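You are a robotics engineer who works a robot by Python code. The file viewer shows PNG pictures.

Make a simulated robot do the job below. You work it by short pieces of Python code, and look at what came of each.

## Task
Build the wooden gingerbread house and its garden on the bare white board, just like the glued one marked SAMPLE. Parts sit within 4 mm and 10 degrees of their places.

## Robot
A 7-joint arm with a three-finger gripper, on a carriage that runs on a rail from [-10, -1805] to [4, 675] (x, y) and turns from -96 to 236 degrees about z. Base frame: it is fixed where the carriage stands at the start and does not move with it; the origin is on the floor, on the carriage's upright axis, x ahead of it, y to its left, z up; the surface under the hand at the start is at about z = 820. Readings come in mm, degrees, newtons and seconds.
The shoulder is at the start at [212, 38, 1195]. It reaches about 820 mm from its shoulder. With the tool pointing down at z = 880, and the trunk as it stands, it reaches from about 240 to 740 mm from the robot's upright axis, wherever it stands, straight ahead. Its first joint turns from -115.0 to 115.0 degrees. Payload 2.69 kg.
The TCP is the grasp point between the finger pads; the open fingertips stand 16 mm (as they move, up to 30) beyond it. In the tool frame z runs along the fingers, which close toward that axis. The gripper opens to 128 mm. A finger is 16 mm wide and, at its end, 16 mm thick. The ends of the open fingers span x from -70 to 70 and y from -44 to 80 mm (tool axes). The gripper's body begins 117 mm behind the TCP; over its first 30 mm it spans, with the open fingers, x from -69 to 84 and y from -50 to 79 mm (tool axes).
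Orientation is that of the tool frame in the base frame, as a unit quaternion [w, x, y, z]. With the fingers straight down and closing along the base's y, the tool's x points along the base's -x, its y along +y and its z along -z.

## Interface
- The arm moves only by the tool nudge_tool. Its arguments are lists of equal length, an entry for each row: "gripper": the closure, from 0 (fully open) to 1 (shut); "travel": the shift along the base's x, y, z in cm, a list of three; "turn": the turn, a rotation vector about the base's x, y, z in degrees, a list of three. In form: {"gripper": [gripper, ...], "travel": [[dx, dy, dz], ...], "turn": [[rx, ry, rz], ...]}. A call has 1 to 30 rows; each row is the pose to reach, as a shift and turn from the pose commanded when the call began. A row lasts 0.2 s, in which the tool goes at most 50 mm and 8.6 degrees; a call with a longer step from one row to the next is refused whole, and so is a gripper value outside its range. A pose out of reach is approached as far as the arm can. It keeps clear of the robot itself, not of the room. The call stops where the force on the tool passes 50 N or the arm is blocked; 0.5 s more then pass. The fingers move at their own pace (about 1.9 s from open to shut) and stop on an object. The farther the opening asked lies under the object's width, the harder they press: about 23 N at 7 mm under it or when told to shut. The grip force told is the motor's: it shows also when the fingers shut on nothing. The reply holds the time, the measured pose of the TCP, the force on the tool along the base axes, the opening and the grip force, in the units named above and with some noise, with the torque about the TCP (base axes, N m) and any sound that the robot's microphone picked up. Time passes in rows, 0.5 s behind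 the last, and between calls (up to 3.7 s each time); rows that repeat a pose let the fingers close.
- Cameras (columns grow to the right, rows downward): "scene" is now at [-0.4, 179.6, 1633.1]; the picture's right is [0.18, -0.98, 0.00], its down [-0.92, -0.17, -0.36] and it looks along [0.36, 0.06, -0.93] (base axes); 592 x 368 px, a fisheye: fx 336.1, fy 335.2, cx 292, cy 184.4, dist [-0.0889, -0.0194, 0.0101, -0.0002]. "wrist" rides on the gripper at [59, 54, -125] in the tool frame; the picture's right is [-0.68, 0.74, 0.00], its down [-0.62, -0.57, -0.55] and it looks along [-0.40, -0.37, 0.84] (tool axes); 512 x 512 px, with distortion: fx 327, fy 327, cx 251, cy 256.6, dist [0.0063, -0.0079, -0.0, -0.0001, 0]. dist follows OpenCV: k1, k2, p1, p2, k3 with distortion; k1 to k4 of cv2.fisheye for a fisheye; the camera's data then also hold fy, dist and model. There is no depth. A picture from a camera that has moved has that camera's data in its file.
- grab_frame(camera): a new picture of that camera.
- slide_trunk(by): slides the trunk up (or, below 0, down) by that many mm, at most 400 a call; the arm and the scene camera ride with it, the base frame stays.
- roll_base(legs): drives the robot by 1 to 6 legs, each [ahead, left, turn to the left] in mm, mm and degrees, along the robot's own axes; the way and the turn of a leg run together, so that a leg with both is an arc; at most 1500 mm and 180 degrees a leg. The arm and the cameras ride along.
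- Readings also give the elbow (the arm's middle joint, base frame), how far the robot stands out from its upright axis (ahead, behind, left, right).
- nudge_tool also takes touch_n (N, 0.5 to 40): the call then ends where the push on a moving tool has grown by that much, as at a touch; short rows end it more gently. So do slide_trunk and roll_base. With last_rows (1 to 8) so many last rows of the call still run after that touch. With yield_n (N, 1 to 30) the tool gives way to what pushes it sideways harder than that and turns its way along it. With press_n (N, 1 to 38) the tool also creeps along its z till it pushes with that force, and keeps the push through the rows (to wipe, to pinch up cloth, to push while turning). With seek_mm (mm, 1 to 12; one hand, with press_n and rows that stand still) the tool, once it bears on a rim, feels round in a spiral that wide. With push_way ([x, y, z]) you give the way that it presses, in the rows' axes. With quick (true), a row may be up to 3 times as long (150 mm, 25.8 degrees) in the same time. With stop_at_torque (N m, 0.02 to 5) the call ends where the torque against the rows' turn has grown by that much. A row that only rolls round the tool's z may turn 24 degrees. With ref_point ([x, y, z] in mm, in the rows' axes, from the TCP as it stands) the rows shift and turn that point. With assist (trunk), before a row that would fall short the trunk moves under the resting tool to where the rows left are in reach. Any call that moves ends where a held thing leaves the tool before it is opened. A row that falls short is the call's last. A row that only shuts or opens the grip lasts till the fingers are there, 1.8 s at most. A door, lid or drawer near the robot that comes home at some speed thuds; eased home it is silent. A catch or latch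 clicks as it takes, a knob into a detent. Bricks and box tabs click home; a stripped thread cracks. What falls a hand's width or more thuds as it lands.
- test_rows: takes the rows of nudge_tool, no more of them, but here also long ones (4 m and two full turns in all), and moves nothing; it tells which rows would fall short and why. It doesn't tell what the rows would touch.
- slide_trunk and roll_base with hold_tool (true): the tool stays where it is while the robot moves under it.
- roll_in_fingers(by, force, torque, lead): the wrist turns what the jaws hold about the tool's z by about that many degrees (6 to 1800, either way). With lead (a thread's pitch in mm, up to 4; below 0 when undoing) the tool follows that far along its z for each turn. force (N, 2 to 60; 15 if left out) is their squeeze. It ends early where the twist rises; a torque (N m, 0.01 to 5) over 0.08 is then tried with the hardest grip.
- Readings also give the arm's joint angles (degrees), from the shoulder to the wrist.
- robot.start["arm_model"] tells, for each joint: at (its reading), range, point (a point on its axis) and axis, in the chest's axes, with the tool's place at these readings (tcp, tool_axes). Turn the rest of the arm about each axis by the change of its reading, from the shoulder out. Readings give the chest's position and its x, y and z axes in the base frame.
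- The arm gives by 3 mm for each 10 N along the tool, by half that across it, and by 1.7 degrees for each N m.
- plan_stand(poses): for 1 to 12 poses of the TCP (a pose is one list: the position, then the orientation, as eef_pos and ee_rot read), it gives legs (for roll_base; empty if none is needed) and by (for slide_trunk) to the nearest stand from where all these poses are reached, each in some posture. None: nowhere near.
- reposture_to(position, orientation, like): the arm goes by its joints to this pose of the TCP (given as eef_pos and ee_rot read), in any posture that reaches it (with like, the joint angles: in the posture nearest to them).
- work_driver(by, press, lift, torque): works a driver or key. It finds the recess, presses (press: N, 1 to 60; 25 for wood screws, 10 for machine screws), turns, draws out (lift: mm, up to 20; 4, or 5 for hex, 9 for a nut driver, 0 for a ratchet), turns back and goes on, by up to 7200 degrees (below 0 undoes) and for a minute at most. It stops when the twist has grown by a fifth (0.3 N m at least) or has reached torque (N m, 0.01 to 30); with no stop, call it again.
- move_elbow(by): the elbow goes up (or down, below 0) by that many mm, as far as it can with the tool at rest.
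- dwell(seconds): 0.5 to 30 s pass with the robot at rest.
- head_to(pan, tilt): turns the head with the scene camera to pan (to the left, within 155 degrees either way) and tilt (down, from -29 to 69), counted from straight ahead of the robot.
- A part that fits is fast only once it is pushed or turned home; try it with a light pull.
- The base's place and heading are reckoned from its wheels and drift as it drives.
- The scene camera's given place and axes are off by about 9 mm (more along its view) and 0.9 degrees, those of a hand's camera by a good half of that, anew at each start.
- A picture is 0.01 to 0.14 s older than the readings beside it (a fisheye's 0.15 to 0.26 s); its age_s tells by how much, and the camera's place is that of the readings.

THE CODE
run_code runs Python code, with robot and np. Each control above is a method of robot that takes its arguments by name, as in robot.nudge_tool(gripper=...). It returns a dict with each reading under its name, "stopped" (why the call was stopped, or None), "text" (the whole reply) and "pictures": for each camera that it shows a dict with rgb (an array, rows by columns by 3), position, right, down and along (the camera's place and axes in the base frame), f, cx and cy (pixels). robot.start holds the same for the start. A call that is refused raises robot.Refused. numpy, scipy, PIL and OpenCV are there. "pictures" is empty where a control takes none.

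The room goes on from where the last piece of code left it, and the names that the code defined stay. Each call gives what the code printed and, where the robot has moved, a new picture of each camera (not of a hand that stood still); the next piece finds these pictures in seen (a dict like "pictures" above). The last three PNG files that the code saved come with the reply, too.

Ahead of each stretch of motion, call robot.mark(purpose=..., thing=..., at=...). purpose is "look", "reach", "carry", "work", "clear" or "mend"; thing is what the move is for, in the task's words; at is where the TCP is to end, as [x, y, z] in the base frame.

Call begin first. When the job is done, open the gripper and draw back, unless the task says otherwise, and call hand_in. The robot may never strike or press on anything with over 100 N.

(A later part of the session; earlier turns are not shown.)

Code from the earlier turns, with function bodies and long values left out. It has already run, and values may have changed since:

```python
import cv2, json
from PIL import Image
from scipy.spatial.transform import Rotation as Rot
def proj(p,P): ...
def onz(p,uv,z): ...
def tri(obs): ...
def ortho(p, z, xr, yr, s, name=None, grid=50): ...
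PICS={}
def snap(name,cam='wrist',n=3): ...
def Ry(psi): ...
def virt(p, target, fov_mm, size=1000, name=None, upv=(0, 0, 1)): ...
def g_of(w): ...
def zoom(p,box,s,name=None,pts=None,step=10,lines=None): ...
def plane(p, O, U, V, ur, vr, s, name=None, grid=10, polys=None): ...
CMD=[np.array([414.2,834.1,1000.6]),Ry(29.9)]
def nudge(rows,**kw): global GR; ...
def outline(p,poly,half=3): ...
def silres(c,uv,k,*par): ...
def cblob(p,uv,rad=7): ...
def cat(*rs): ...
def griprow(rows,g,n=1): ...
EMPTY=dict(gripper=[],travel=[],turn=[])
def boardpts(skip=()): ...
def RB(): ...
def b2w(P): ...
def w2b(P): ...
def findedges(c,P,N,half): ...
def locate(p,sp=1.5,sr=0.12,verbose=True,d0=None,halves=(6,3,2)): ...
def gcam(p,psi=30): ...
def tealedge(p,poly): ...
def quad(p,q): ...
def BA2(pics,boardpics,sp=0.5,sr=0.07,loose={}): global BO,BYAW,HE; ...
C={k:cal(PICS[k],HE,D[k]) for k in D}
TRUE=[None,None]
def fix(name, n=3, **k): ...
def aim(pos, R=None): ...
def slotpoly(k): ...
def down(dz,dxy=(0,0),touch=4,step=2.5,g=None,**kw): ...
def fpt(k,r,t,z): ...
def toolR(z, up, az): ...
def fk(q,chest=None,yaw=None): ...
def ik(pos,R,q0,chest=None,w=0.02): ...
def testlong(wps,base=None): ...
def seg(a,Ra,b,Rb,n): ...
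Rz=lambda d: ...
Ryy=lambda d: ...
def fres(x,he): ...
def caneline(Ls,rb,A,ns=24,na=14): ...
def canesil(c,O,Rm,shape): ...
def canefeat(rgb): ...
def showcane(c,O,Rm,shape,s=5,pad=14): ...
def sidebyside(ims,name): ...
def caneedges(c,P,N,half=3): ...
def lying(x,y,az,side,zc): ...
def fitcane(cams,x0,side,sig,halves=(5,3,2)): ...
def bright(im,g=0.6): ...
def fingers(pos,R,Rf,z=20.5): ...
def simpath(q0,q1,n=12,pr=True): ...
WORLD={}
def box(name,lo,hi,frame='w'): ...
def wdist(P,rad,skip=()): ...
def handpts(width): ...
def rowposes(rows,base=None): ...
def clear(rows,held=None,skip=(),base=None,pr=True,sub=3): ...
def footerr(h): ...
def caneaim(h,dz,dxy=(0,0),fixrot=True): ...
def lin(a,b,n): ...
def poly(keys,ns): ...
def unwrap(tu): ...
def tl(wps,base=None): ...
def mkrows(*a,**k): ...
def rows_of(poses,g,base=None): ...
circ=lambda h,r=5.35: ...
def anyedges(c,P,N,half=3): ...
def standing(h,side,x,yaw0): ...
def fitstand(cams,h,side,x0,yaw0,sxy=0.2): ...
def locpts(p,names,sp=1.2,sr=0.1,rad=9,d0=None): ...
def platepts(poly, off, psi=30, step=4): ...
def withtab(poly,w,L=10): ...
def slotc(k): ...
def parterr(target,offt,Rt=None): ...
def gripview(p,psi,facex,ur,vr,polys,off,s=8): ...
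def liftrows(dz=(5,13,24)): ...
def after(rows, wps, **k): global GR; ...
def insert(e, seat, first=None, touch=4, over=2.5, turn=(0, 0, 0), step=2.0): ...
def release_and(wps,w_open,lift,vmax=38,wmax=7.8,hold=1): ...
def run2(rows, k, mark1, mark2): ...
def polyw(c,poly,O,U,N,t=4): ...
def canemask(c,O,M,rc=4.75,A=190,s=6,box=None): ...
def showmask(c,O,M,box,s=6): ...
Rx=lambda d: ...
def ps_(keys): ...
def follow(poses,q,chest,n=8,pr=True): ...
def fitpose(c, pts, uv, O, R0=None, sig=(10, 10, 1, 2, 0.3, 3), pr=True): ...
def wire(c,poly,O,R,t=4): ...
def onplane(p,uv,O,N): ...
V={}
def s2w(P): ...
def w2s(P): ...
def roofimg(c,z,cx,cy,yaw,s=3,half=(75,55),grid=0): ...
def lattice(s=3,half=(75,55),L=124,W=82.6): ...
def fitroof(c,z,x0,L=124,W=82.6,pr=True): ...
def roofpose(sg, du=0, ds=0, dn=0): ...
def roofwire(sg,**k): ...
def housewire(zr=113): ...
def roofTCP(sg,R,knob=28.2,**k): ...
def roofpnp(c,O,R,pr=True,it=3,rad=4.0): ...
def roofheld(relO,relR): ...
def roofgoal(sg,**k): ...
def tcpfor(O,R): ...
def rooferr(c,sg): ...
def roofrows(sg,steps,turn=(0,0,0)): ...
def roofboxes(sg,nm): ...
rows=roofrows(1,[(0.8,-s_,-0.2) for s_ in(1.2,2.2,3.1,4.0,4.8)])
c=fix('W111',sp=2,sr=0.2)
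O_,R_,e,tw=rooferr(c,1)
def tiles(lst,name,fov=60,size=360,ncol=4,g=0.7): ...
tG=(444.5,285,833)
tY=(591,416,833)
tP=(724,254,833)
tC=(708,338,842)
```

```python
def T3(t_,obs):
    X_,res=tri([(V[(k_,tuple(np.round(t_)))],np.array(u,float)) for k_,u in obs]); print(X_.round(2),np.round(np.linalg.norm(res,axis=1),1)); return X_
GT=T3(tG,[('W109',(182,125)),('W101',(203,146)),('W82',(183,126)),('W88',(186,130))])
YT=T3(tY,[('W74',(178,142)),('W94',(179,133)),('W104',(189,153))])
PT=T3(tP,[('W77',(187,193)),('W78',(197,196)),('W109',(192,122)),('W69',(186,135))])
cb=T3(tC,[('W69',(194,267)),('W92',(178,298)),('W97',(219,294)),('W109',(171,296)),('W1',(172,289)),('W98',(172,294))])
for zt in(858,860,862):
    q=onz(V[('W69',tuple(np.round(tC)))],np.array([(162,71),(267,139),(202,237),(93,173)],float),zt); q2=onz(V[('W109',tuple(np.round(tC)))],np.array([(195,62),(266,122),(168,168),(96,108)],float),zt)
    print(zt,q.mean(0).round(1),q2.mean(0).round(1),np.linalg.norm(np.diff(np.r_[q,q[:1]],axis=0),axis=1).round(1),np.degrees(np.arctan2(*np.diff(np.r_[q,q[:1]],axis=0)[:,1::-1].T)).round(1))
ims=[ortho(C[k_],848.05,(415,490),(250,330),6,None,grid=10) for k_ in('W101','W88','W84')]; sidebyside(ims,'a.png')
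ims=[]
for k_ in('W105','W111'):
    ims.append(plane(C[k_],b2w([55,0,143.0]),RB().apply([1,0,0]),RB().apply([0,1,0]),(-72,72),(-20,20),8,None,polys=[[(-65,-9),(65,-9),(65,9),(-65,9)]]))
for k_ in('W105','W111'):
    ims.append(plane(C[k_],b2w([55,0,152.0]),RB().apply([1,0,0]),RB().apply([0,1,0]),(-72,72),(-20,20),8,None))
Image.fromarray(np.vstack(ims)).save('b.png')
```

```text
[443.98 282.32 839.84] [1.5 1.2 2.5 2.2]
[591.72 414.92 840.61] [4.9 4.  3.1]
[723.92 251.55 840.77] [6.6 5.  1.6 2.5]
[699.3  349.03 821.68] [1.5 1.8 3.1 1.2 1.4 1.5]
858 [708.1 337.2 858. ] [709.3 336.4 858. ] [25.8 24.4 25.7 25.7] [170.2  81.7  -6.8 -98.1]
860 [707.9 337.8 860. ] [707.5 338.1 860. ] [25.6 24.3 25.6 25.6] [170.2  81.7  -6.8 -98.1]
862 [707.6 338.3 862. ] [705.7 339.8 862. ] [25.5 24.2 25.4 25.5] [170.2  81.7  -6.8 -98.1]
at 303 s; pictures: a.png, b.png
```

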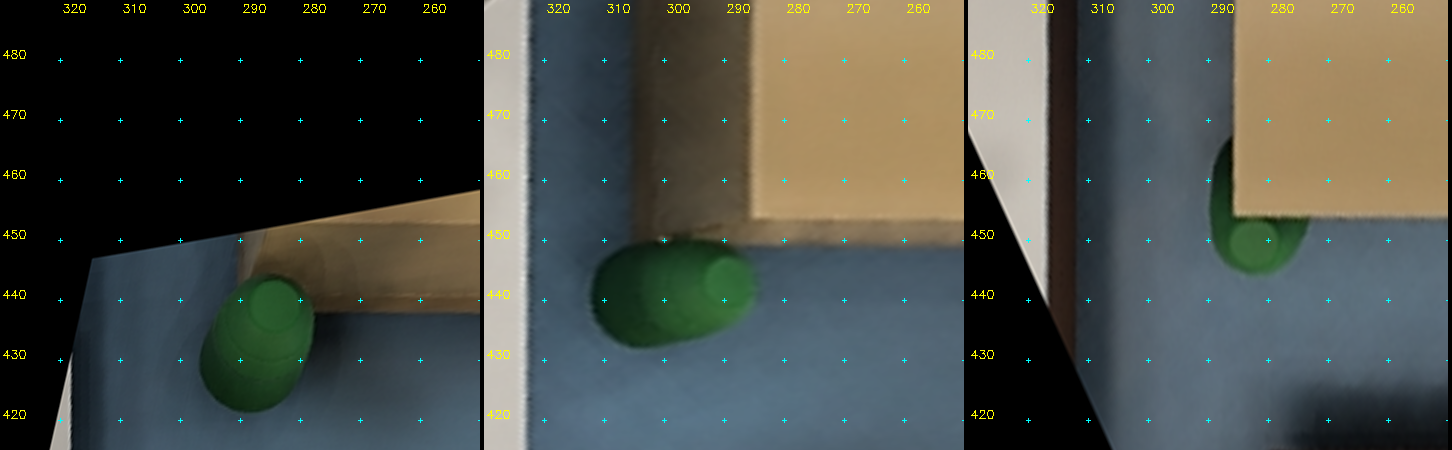

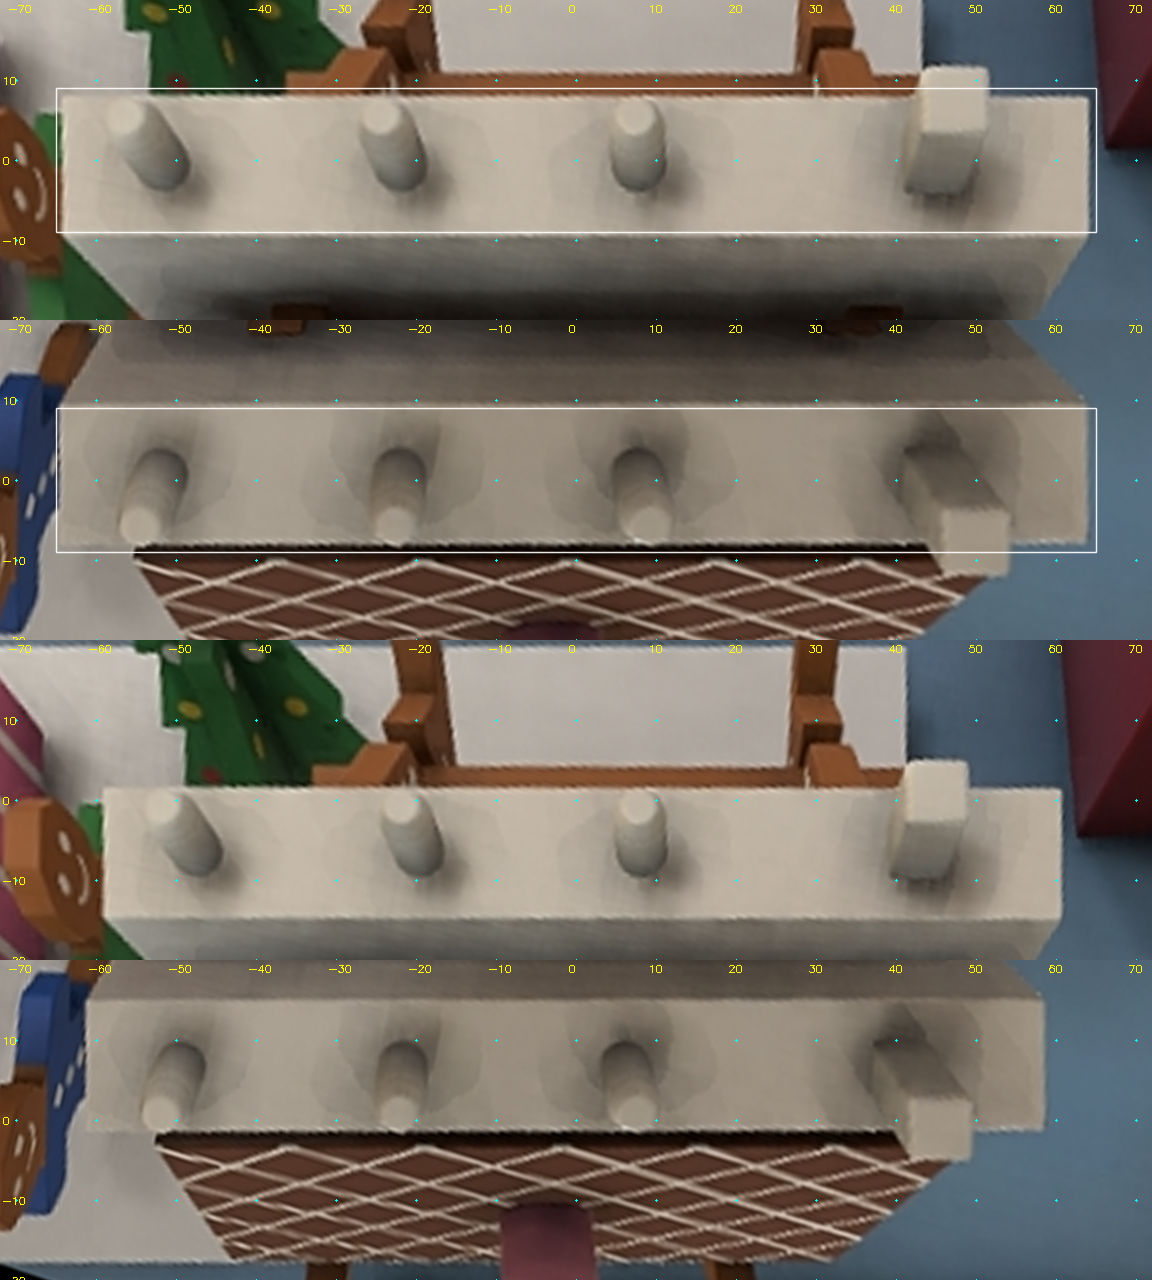

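```python
box('trayR',[453.8,-98,820],[701,285.7,848]); box('ridgeP',[-10,-9,113],[120,9,142],'b'); WORLD.pop('pegs'); PEG={'green':3.0,'yellow':33.0,'purple':62.9,'chimney':100.0}; HR=141.8
for k_,u_ in PEG.items(): box('peg_'+k_,[u_-(4 if k_=='chimney' else 3),-3.5,142],[u_+(4 if k_=='chimney' else 3),3.5,154 if k_=='chimney' else 150.5],'b')
WORLD.pop('green_s'); ZTB=822.3
Rg_=Ry(62); gG_=np.array([GT[0]-4,GT[1]+5,ZTB+28.2])
rows=cat(griprow(EMPTY,g_of(30),1),dict(roofrows(1,[(0,0,5),(0,0,16),(0,0,36)]),gripper=[g_of(30)]*3)); k=4
rows=after(rows,[([472,520,1058],Rx(-24)*Ry(108),g_of(32)),([455,410,1050],Rx(-6)*Ry(84),g_of(34)),(gG_+[0,14,100],Ry(64),g_of(36)),(gG_+[0,0,45],Rg_,g_of(36))],vmax=38,wmax=7.8); rows=griprow(rows,rows['gripper'][-1],1)
cl=clear(rows); t=robot.test_rows(**rows)['text']; print(t); 
roofboxes(1,'roofL'); cl2=clear(rows,pr=False); print(cl2[3:8])
assert t.startswith('every') and min(o[0] for o in cl)>8 and min(o[0] for o in cl2[4:])>8
r=run2(rows,k,dict(purpose='clear',thing='left roof panel',at=[477.6,559,995]),dict(purpose='reach',thing='green gumdrop',at=gG_.round(1).tolist()))
c=fix('W112',sp=1.5,sr=0.15)
GPROF=[(9.5,0),(8.7,9),(7.2,14),(4.3,18)]
def gumwire(c,O,R=None):
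    R=R or Rot.identity(); a=np.radians(np.arange(0,361,10)); return [proj(c,O+R.apply(np.c_[r_*np.cos(a),r_*np.sin(a),np.full(len(a),h_)])) for r_,h_ in GPROF]
Gb=np.array([GT[0],GT[1],ZTB])
zoom(c,(190,130,330,260),7,'a.png',lines=gumwire(c,Gb)+[proj(c,[[500,285.7,848],[453.8,285.7,848],[453.8,240,848]])])
```

```text
clearance [(11.1, 'gFs2', 'finger1'), (12.1, 'gFs2', 'finger1'), 17, 29, 42, 43, 44, 40, 31, 29, 34, 30, 23, 34, 45, 38, 22, 22]
every row is in reach
[(9.1, 'roofLk', 'finger2'), (19.6, 'roofLk', 'finger3'), (22.2, 'roofLk', 'finger3'), (41.5, 'roofLk', 'finger3'), (40.8, 'peg_yellow', 'finger1')]
t 304.7 pos [479.0, 559.0, 994.2] rotvec vs down [-24.6  41.7 113.2] F [-0.4, -0.5, 0.0] T [0.03, 0.0, 0.03] w 29.4 gf 0.1 J [-61.6, 15.3, 62.2, 59.7, -61.9, 108.8, -100.4] STOP: None
    ["joints allow a turn about the tool's z of: [320.0, -70.0]"]
    meas-plan [ 1.2 -0.5  0.1] [-0.4 -0.2  0.2]
t 308.0 pos [440.0, 286.3, 896.0] rotvec vs down [-0.1  0.1 62. ] F [-0.1, -0.3, -0.9] T [0.01, 0.0, -0.01] w 35.7 gf 0.0 J [-59.1, 77.4, 42.2, 122.7, -4.9, 17.4, -84.8] STOP: None
    ["joints allow a turn about the tool's z of: [260.0, -90.0]"]
    meas-plan [ 0.  -1.   0.5] [-0.2  0.   0. ]
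W112 cam in tool (meas, cmd) [  58.    55.2 -125. ] [  58.5   54.8 -125.6]
locate: n 26 mad 0.07 d [-0.06  0.55  0.09  0.04  0.01 -0.04 -0.  ] tool [439.89 288.17 895.86] [-0.09  0.05 61.95]
at 308 s; pictures: scene, wrist, a.png
```

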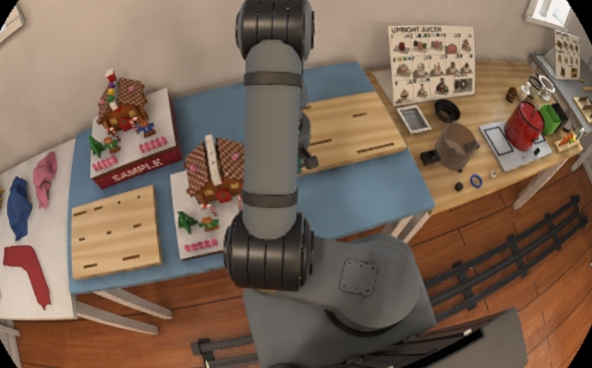

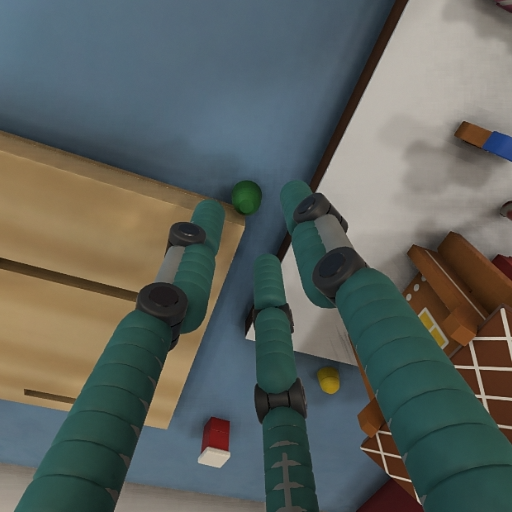

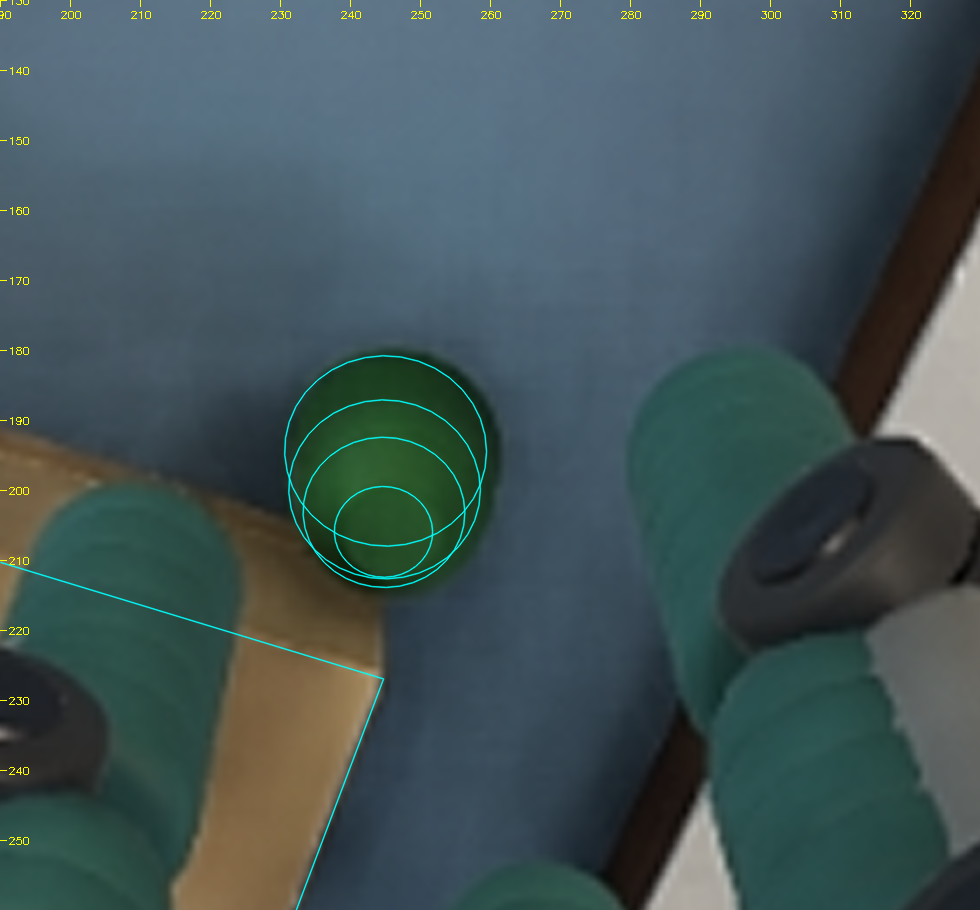

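```python
Gb=np.array([443.6,283.2,ZTB]); gG_=np.array([439.6,287.8,ZTB+28.3]); box('trayR',[453.2,-98,820],[701,285.7,848])
pc,Rk=aim(gG_,Rg_); print(pc-CMD[0])
rows=mkrows([(pc+[0,0,25],Rk,g_of(36)),(pc,Rk,g_of(36))],12,7); rows=griprow(rows,rows['gripper'][-1],1); clear(rows)
robot.mark(purpose='reach',thing='green gumdrop',at=gG_.round(1).tolist())
r=nudge(rows,touch_n=3)
c=fix('W113',sp=1.5,sr=0.15); print(TRUE[0]-gG_)
zoom(c,(170,150,340,300),6,'a.png',lines=gumwire(c,Gb)+[proj(c,[[500,285.7,848],[453.2,285.7,848],[453.2,240,848]])])
```

```text
[ -0.28880368  -0.37229492 -45.25627527]
clearance [17, (8.3, 'trayR', 'finger2'), (4.6, 'trayR', 'finger2'), (4.6, 'trayR', 'finger2'), (0.2, 'table', 'finger2'), (0.2, 'table', 'finger2')]
t 310.2 pos [439.0, 286.6, 850.2] rotvec vs down [ 0.   0.2 62. ] F [0.5, 0.1, -1.2] T [0.01, -0.03, 0.02] w 35.7 gf 0.1 J [-59.4, 77.8, 50.9, 120.5, -3.3, 9.9, -82.7] STOP: None
    ["joints allow a turn about the tool's z of: [260.0, -250.0]"]
    meas-plan [-0.7 -0.4 -0. ] [-0.2  0.2 -0. ]
W113 cam in tool (meas, cmd) [  59.8   53.8 -125.4] [  59.8   54.2 -125.7]
locate: n 21 mad 0.04 d [ 0.16  2.46  0.57  0.04  0.02 -0.13  0.02] tool [439.7  287.69 851.01] [-0.15  0.16 61.89]
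[ 0.1034093  -0.11432661  0.41461338]
at 310 s; pictures: scene, wrist, a.png
```

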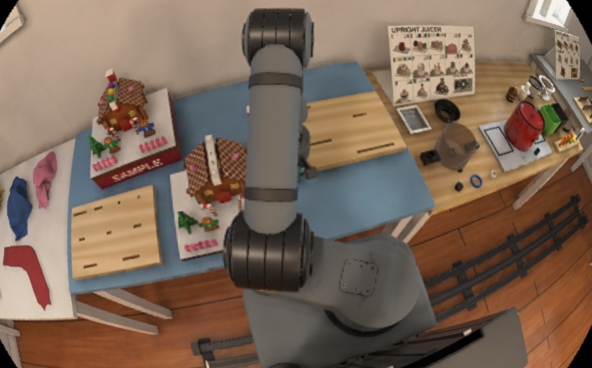

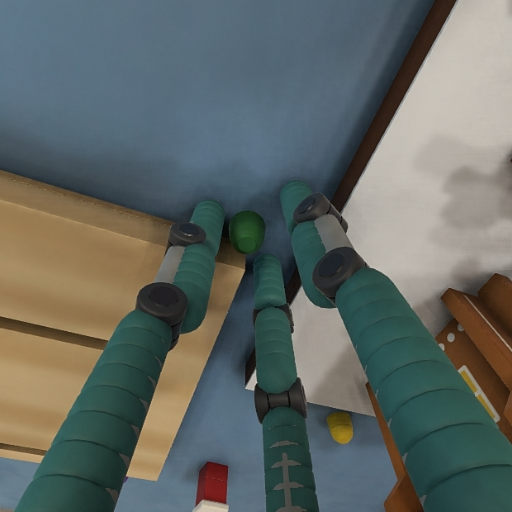

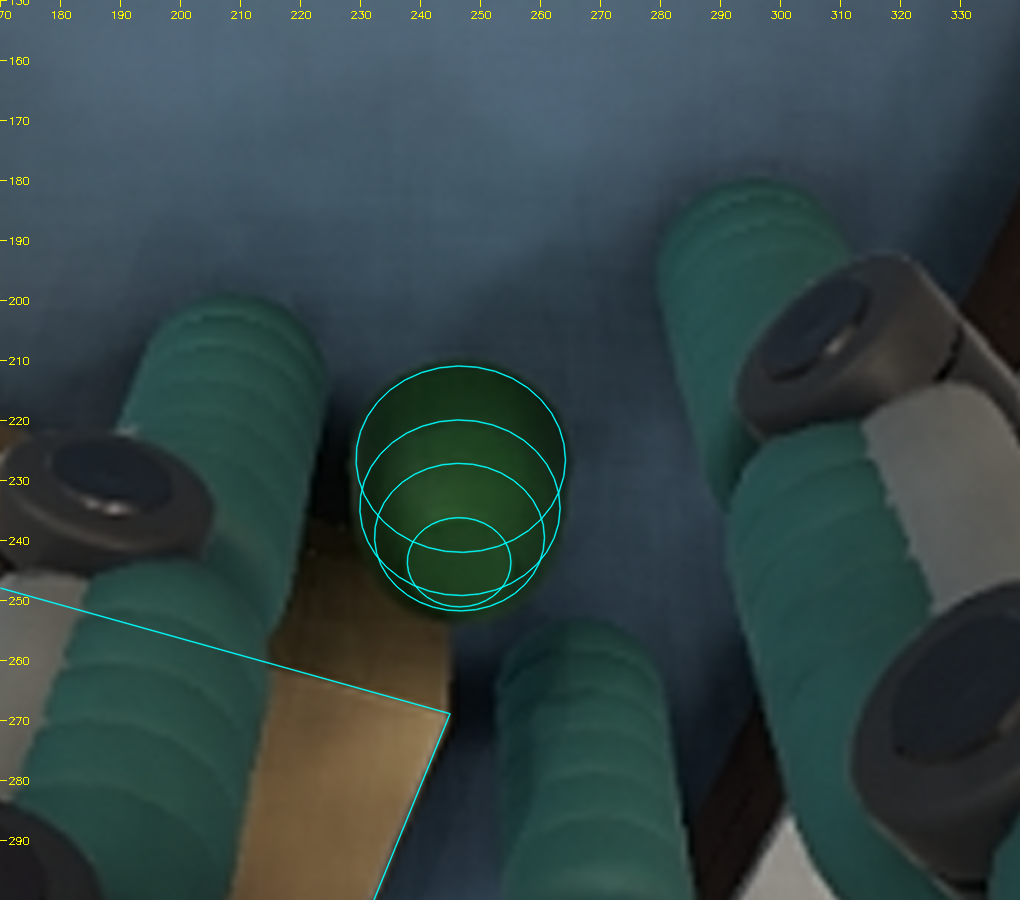

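```python
r=nudge(griprow(EMPTY,1.0,2))
c=fix('W114',sp=1.5,sr=0.15); print(TRUE[0]-gG_)
GPROF=[(9.9,0),(9.1,9),(7.5,14.3),(4.4,18.3)]
zoom(c,(190,170,320,290),8,'a.png',lines=gumwire(c,np.array([TRUE[0][0],TRUE[0][1],ZTB])))
```

```text
t 311.4 pos [439.0, 286.5, 850.3] rotvec vs down [-0.1  0.1 62. ] F [-0.1, -1.2, -0.6] T [-0.05, 0.04, -0.01] w 18.8 gf 23.7 J [-59.4, 77.8, 50.9, 120.5, -3.3, 9.9, -82.7] STOP: None
    ['mean force: [-0.1, -0.02, 0.11]', "joints allow a turn about the tool's z of: [260.0, -250.0]"]
    meas-plan [-0.7 -0.5  0.1] [-0.3  0.  -0. ]
W114 cam in tool (meas, cmd) [  59.7   53.6 -125.6] [  59.9   54.3 -125.8]
locate: n 19 mad 0.07 d [ 0.21  2.37  0.69  0.03  0.01 -0.07  0.02] tool [439.71 287.65 851.27] [-0.18  0.13 61.96]
[ 0.10516887 -0.15155767  0.67416333]
at 311 s; pictures: scene, wrist, a.png
```

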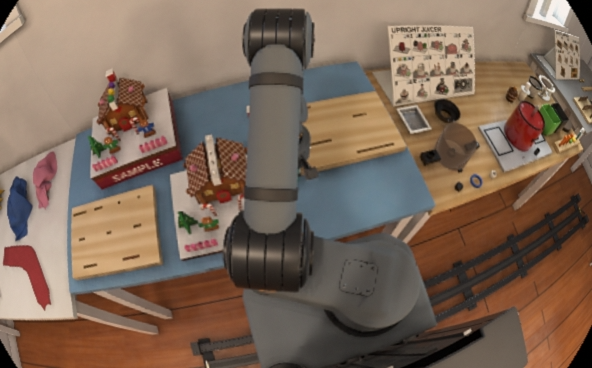

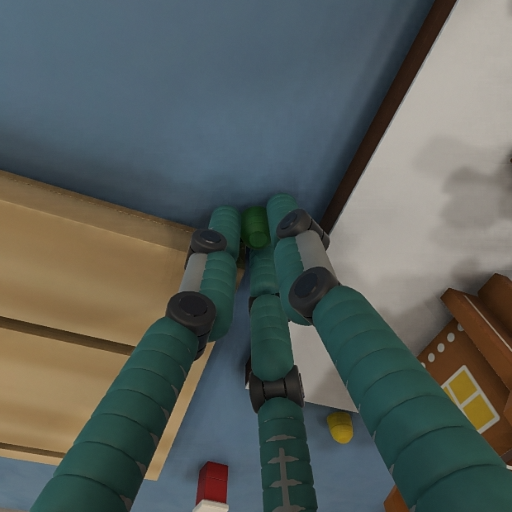

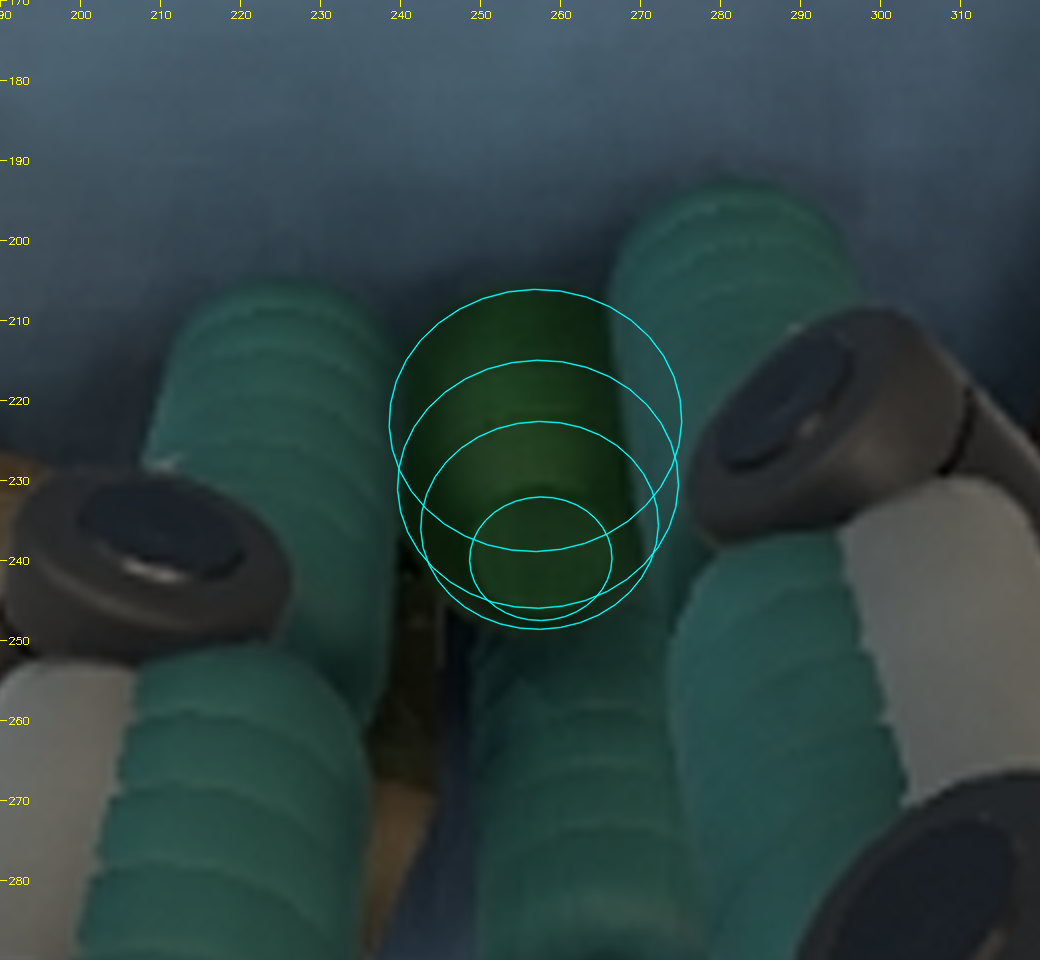

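```python
oS=np.array([0,0,29.0])
heldS=(np.array([[0,0,19.0]]),np.array([10.5]))
TS=b2w([PEG['green'],0,HR]); hov=TS+[0,0,29+15]
lift=dict(gripper=[1.]*3,travel=[[-0.05,0.03,.5],[-0.15,0.1,1.6],[-0.25,0.3,3.6]],turn=[[0,0,0]]*3)
rows=after(lift,[([432,325,990],Rg_,1),([426,425,1042],Rg_,1),(hov+[0,-8,7],Rg_,1),(hov,Rg_,1)],vmax=36); rows=griprow(rows,1,1)
cl=clear(rows,heldS); t=robot.test_rows(**rows)['text']; print(t); assert t.startswith('every') and min(o[0] for o in cl[3:])>4
robot.mark(purpose='carry',thing='green gumdrop',at=(TS+[0,0,29]).round(1).tolist())
r=nudge(rows)
c=fix('W115',sp=1.5,sr=0.15); e=parterr(TS,oS,Rg_); print(TRUE[0]-CMD[0])
def ridgelines(c):
    L=[proj(c,b2w([[-9.3,-8.8,HR],[119.3,-8.8,HR],[119.3,8.8,HR],[-9.3,8.8,HR],[-9.3,-8.8,HR]]))]; a=np.radians(np.arange(0,361,15))
    for k_,u_ in PEG.items():
        if k_=='chimney': L+=[proj(c,b2w([[u_+a_*4,b_*4,h_] for a_,b_ in((-1,-1),(1,-1),(1,1),(-1,1),(-1,-1))])) for h_ in(HR,154)]
        else: L+=[proj(c,b2w(np.c_[u_+r_*np.cos(a),r_*np.sin(a),np.full(len(a),h_)])) for r_,h_ in((3.4,HR),(2.2,150.5))]
    return L
zoom(c,(180,150,380,390),4.5,'a.png',lines=ridgelines(c)+gumwire(c,TRUE[0]+TRUE[1].apply(oS))[::3])
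```

```text
clearance [(-0.1, 'table', 'held'), (3.0, 'trayR', 'finger3'), (5.4, 'trayR', 'finger3'), 20, 41, 48, 47, 38, 37, 37, 15, (5.8, 'peg_green', 'held'), (5.8, 'peg_green', 'held')]
every row is in reach
t 314.5 pos [426.0, 469.2, 1027.1] rotvec vs down [ 0.   0.2 62. ] F [0.2, -0.4, -0.3] T [0.01, 0.02, 0.02] w 18.8 gf 22.9 J [-70.8, 58.2, 20.8, 116.5, -13.2, 49.8, -63.0] STOP: None
    ["joints allow a turn about the tool's z of: [240.0, -120.0]"]
    meas-plan [ 0.5  0.5 -0.6] [-0.1  0.2  0. ]
W115 cam in tool (meas, cmd) [  57.6   55.2 -127.2] [  56.5   54.7 -126.9]
locate: n 66 mad 0.06 d [ 0.03 -0.88 -0.81 -0.   -0.06 -0.03 -0.01] tool [ 426.51  469.94 1028.48] [-0.08  0.02 61.99]
part-target [ 1.06  1.23 15.78] [-0.08 -0.02 -0.01]
[1.05169159 1.26566025 0.7771664 ]
at 314 s; pictures: scene, wrist, a.png
```

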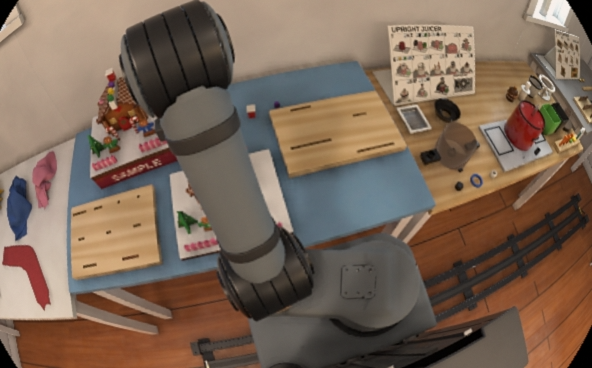

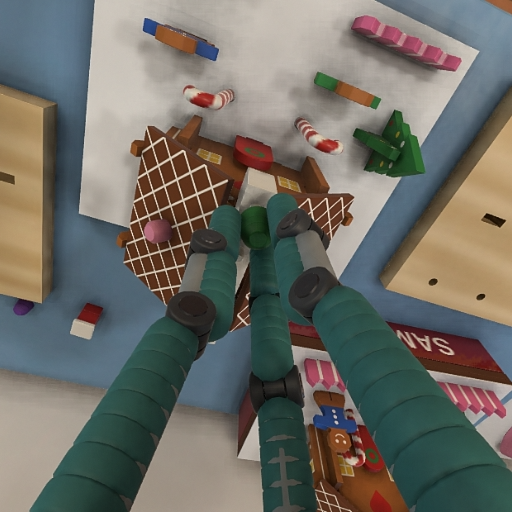

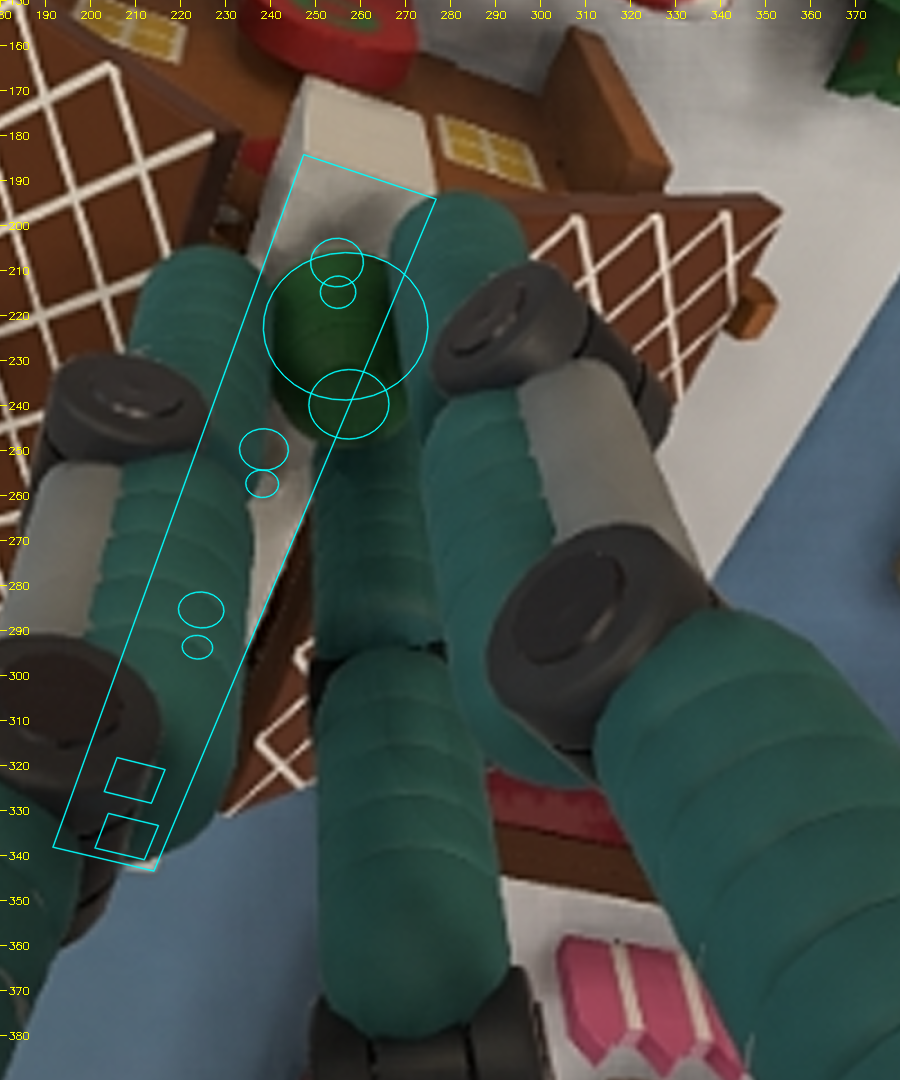

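```python
zs=[2.5,5,7,9,11,13,15,16.5,18,19.5]
rows=dict(gripper=[1.0]*len(zs),travel=[[-0.07,-0.08,-z/10] for z in zs],turn=[[0,0,0]]*len(zs))
r=nudge(rows,touch_n=5)
c=fix('W116',sp=1.5,sr=0.15); e=parterr(TS,oS,Rg_); print(TRUE[0]-CMD[0])
zoom(c,(190,170,320,290),8,'a.png',lines=ridgelines(c)[:1]+gumwire(c,TS)[::3])
```

```text
t 317.1 pos [422.7, 468.6, 1012.2] rotvec vs down [ 0.   0.2 62. ] F [-0.4, 0.3, 1.5] T [0.01, -0.03, -0.01] w 18.8 gf 22.9 J [-71.3, 58.9, 22.8, 118.0, -12.1, 45.6, -62.0] STOP: stopped in row 10: the force on the tool changed by as much as was asked; the commanded pose now lies on the row's line, as far along as the tool got
    ["joints allow a turn about the tool's z of: [240.0, -120.0]", "stopped in row 10: the force on the tool changed by as much as was asked; the commanded pose now lies on the row's line, as far along as the tool got"]
    meas-plan [-2.1  0.7  4. ] [-0.1  0.2  0. ]
W116 cam in tool (meas, cmd) [  58.7   53.1 -125.1] [  58.2   52.9 -125.4]
locate: n 66 mad 0.07 d [-0.14  0.15  0.25  0.04  0.03  0.01  0.  ] tool [ 424.38  468.62 1012.54] [-0.01  0.01 61.99]
part-target [-1.08 -0.06 -0.16] [-0.01 -0.   -0.01]
[1.68072491 0.02073428 0.34190935]
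at 317 s; pictures: scene, wrist, a.png
```

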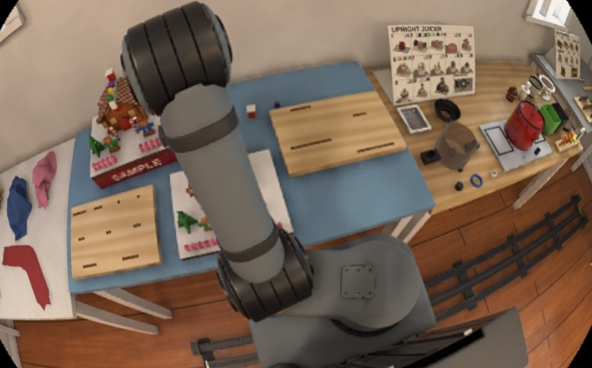

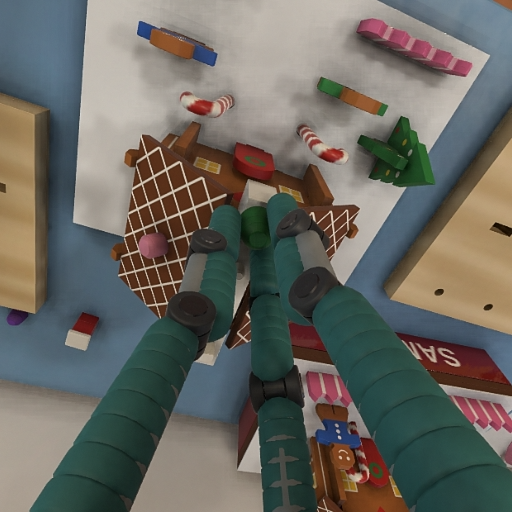

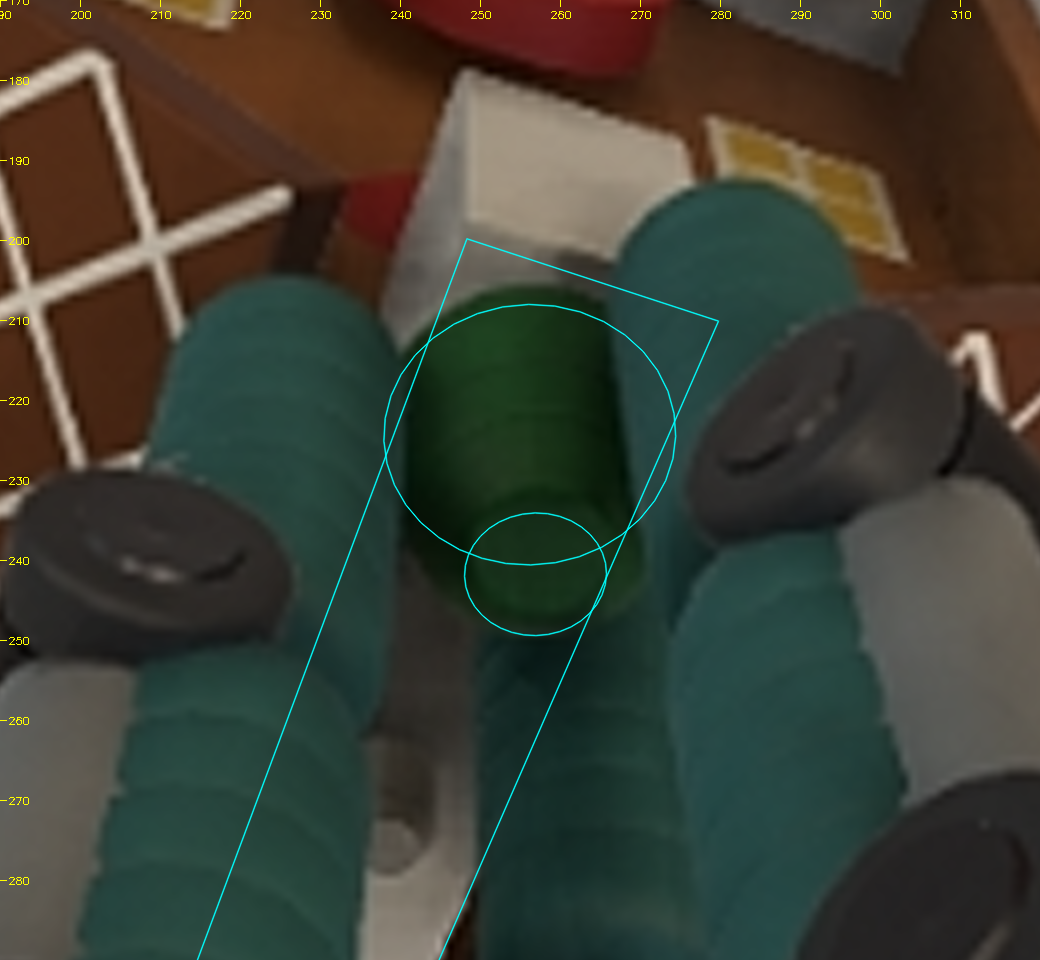

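```python
WORLD.pop('yellow'); WORLD.pop('peg_green')
def gumbox(k_): u_=PEG[k_]; box('g_'+k_,[u_-8.5,-8.5,142],[u_+8.5,8.5,160],'b')
gumbox('green')
CMD[0]=np.array([424.6,468.3,1012.4])
RY_=Ry(100); gY=np.array([591.7,414.9,ZTB+28.5])
rows,k=release_and([([500,440,1058],Ry(76),g_of(30)),([580,416,1035],Ry(95),g_of(32)),(gY+[2,0,110],RY_,g_of(32)),(gY+[0,0,42],RY_,g_of(32))],26,28)
cl=clear(rows); t=robot.test_rows(**rows)['text']; print(t)
clear(rows_of([(gY+[0,0,20],RY_),(gY,RY_)],g_of(31),base=(gY+[0,0,42],RY_)),base=(gY+[0,0,42],RY_),skip=('table',))
assert t.startswith('every') and min(o[0] for o in cl[4:])>7
r=run2(rows,k,dict(purpose='clear',thing='green gumdrop',at=[424.6,468.3,1040]),dict(purpose='reach',thing='yellow gumdrop',at=gY.round(1).tolist()))
c=fix('W117',sp=1.5,sr=0.15); print(TRUE[0]-CMD[0])
Yb=np.array([591.7,414.9,ZTB]); zoom(c,(200,140,320,250),8,'a.png',lines=gumwire(c,Yb))
```

```text
clearance [(0.7, 'g_green', 'finger3'), (0.7, 'g_green', 'finger3'), (0.7, 'g_green', 'finger3'), (6.6, 'g_green', 'finger3'), (13.1, 'g_green', 'finger1'), 17, 32, 31, 38, 33, 23, 17, (14.8, 'roofR4', 'joint1'), (14.3, 'wR', 'joint1'), (14.3, 'wR', 'joint1')]
every row is in reach
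clearance [(10.9, 'board', 'finger1'), (8.4, 'board', 'finger1')]
t 318.5 pos [424.3, 468.3, 1040.5] rotvec vs down [-0.1  0.1 62. ] F [0.4, 0.3, 0.6] T [0.03, 0.04, 0.0] w 25.6 gf 0.1 J [-70.0, 57.2, 18.7, 116.4, -13.9, 52.2, -63.5] STOP: None
    ["joints allow a turn about the tool's z of: [240.0, -120.0]"]
    meas-plan [-0.3  0.   0.1] [-0.2  0.   0. ]
t 321.0 pos [592.8, 414.6, 892.3] rotvec vs down [  0.4  -0.1 100.1] F [-0.5, -0.7, -0.7] T [-0.02, 0.01, -0.01] w 31.3 gf 0.0 J [-48.4, 42.0, 55.8, 86.3, -11.2, 44.2, -106.0] STOP: None
    ["joints allow a turn about the tool's z of: [290.0, -70.0]"]
    meas-plan [ 1.1 -0.3 -0.5] [0.3 0.2 0.1]
W117 cam in tool (meas, cmd) [  56.3   54.1 -124.2] [  57.6   52.7 -123.5]
locate: n 22 mad 0.06 d [-0.42 -0.12 -0.19 -0.01  0.01 -0.1   0.01] tool [592.49 416.71 890.84] [  0.19  -0.   100.04]
[ 0.79495299  1.80952013 -1.96097852]
at 321 s; pictures: scene, wrist, a.png
```

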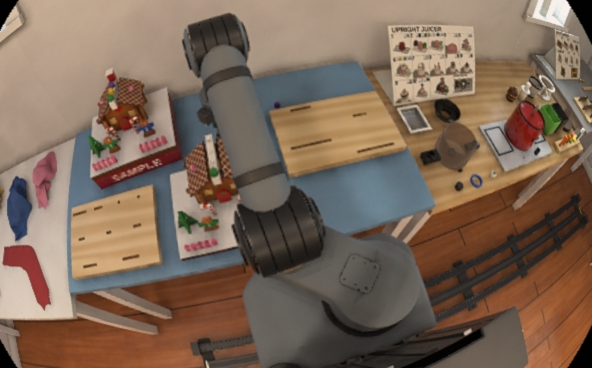

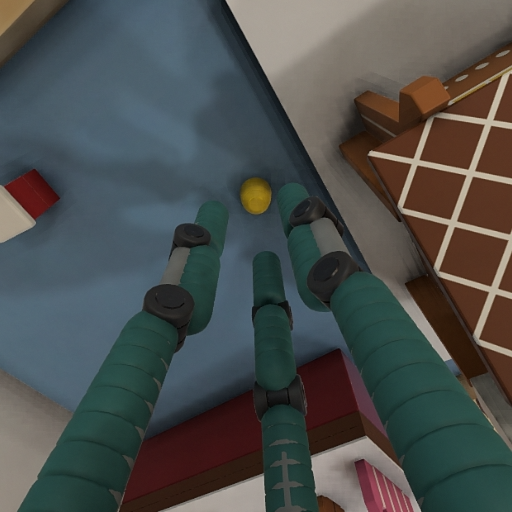

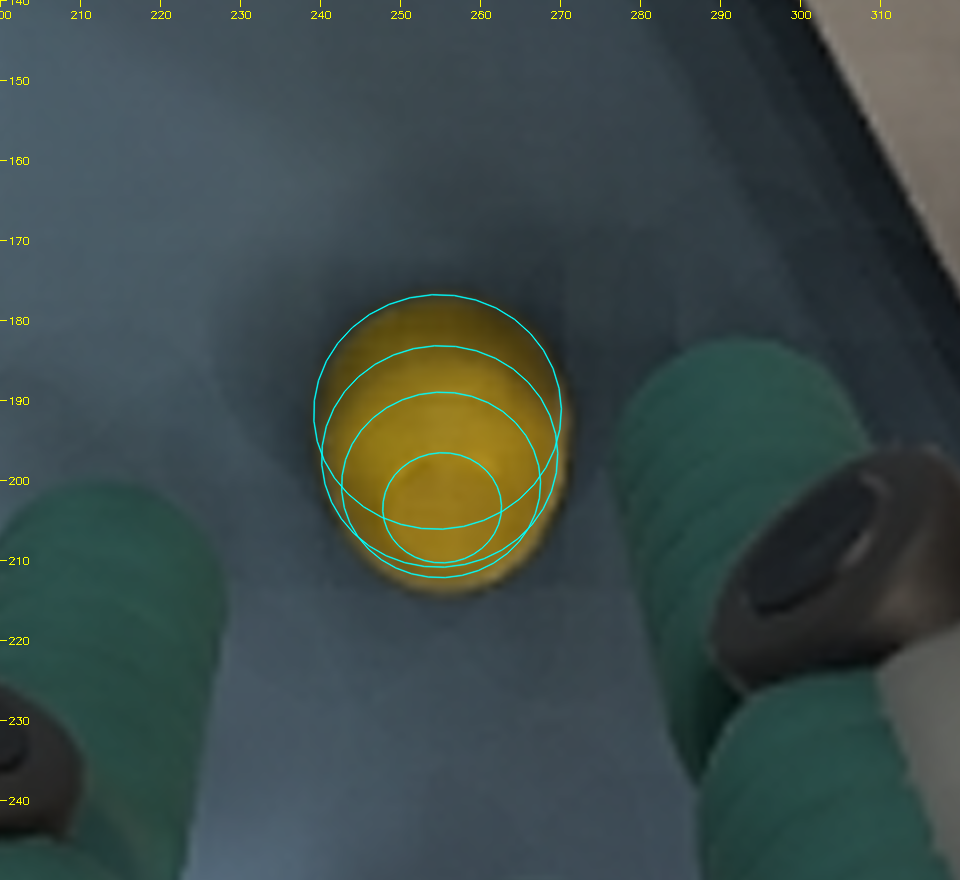

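```python
gY=np.array([591.5,415.4,ZTB+28.5]); pc,Rk=aim(gY,RY_); pc=pc+[0.3,0.7,-0.9]; print(pc-CMD[0])
rows=mkrows([(pc+[0,0,20],Rk,g_of(32)),(pc,Rk,g_of(30))],13,7); rows=griprow(rows,rows['gripper'][-1],1)
robot.mark(purpose='reach',thing='yellow gumdrop',at=gY.round(1).tolist())
r=nudge(rows,touch_n=3)
c=fix('W118',sp=1.5,sr=0.15); d=TRUE[0]-gY; print(d)
if abs(d[2])<1.2 and np.linalg.norm(d[:2])<2.5:
    r=nudge(griprow(EMPTY,1.0,2)); c=fix('W119',sp=1.5,sr=0.15)
    zoom(c,(190,170,320,290),8,'a.png',lines=gumwire(c,np.array([TRUE[0][0],TRUE[0][1],ZTB])))
```

```text
[ -0.69495299  -0.60952013 -40.93902148]
t 323.4 pos [592.0, 413.8, 854.2] rotvec vs down [ -0.4   0.4 100. ] F [-0.2, 1.0, 1.2] T [0.07, 0.1, 0.0] w 30.6 gf 0.1 J [-48.3, 41.7, 61.2, 85.0, -10.8, 39.2, -103.6] STOP: stopped in row 6: the force on the tool changed by as much as was asked; the commanded pose now lies on the row's line, as far along as the tool got
    ["joints allow a turn about the tool's z of: [290.0, -70.0]", "stopped in row 6: the force on the tool changed by as much as was asked; the commanded pose now lies on the row's line, as far along as the tool got"]
    meas-plan [ 1.  -0.5  2.3] [-0.4  0.1  0. ]
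W118 cam in tool (meas, cmd) [  57.9   53.5 -124.9] [  57.1   53.2 -125.4]
locate: n 9 mad 0.05 d [-0.61  0.   -0.    0.    0.01 -0.03  0.  ] tool [591.97 415.38 853.86] [ -0.27   0.33 100.03]
[ 0.46649288 -0.02335192  3.06370034]
at 323 s; pictures: scene, wrist
```

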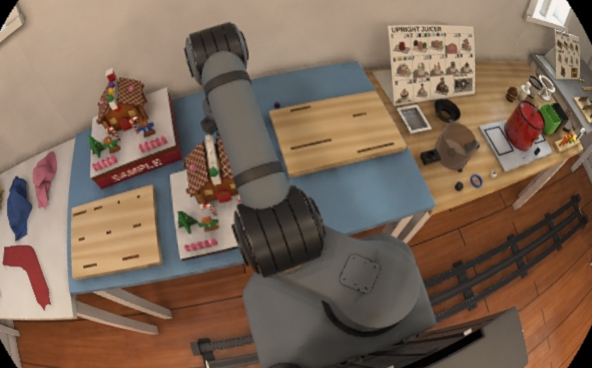

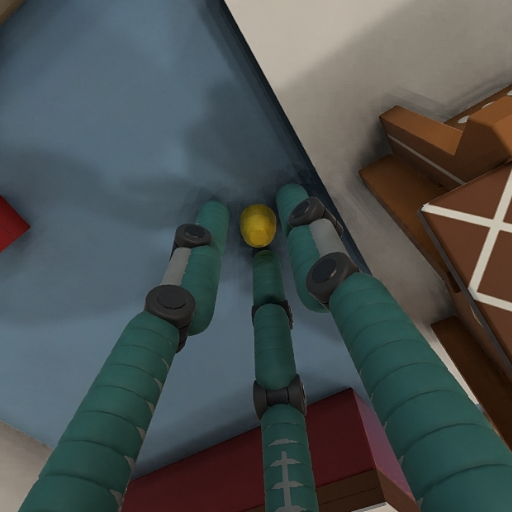

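```python
s=snap('S9','scene',5); 
a=zoom(s,(170,110,270,220),7,None,step=20); b=zoom(PICS['S8'],(170,110,270,220),7,None,step=20); sidebyside([a,b],'a.png')
c=C['W118']
zoom(c,(330,60,512,512),2.4,'b.png',lines=[proj(c,b2w(l)) for l in roofwire(-1,ds=1.0,dn=.8)],step=50)
print(r['text'])
O_,R_=roofgoal(-1,ds=1,dn=.8)
```

```text
time: 323.4
eef_pos: [592.0, 413.8, 854.2]
ee_rot: [0.003, 0.766, -0.643, 0.003]
ft_force: [-0.2, 1.0, 1.2]
wrist_torque: [0.07, 0.1, 0.0]
width: 30.6
grip_force: 0.1
joint angles: [-48.3, 41.7, 61.2, 85.0, -10.8, 39.2, -103.6]
elbow: [430.8, 400.0, 1308.7]
joints allow a turn about the tool's z of: [290.0, -70.0]
trunk travel left (down, up): [-818.0, 172.0]
robot x, y, heading: [3.1, 257.5, -0.5]
stands out: [647.0, 218.0, 629.0, 2272.0]
chest position: [1.4, 256.4, 1201.3]
chest axes: [[0.9999, -0.0113, 0.0001], [0.0113, 0.9999, 0.0001], [-0.0001, -0.0001, 1.0]]
head pan, tilt: [-15.0, 61.9]
stopped in row 6: the force on the tool changed by as much as was asked; the commanded pose now lies on the row's line, as far along as the tool got
at 323 s; pictures: a.png, b.png
```

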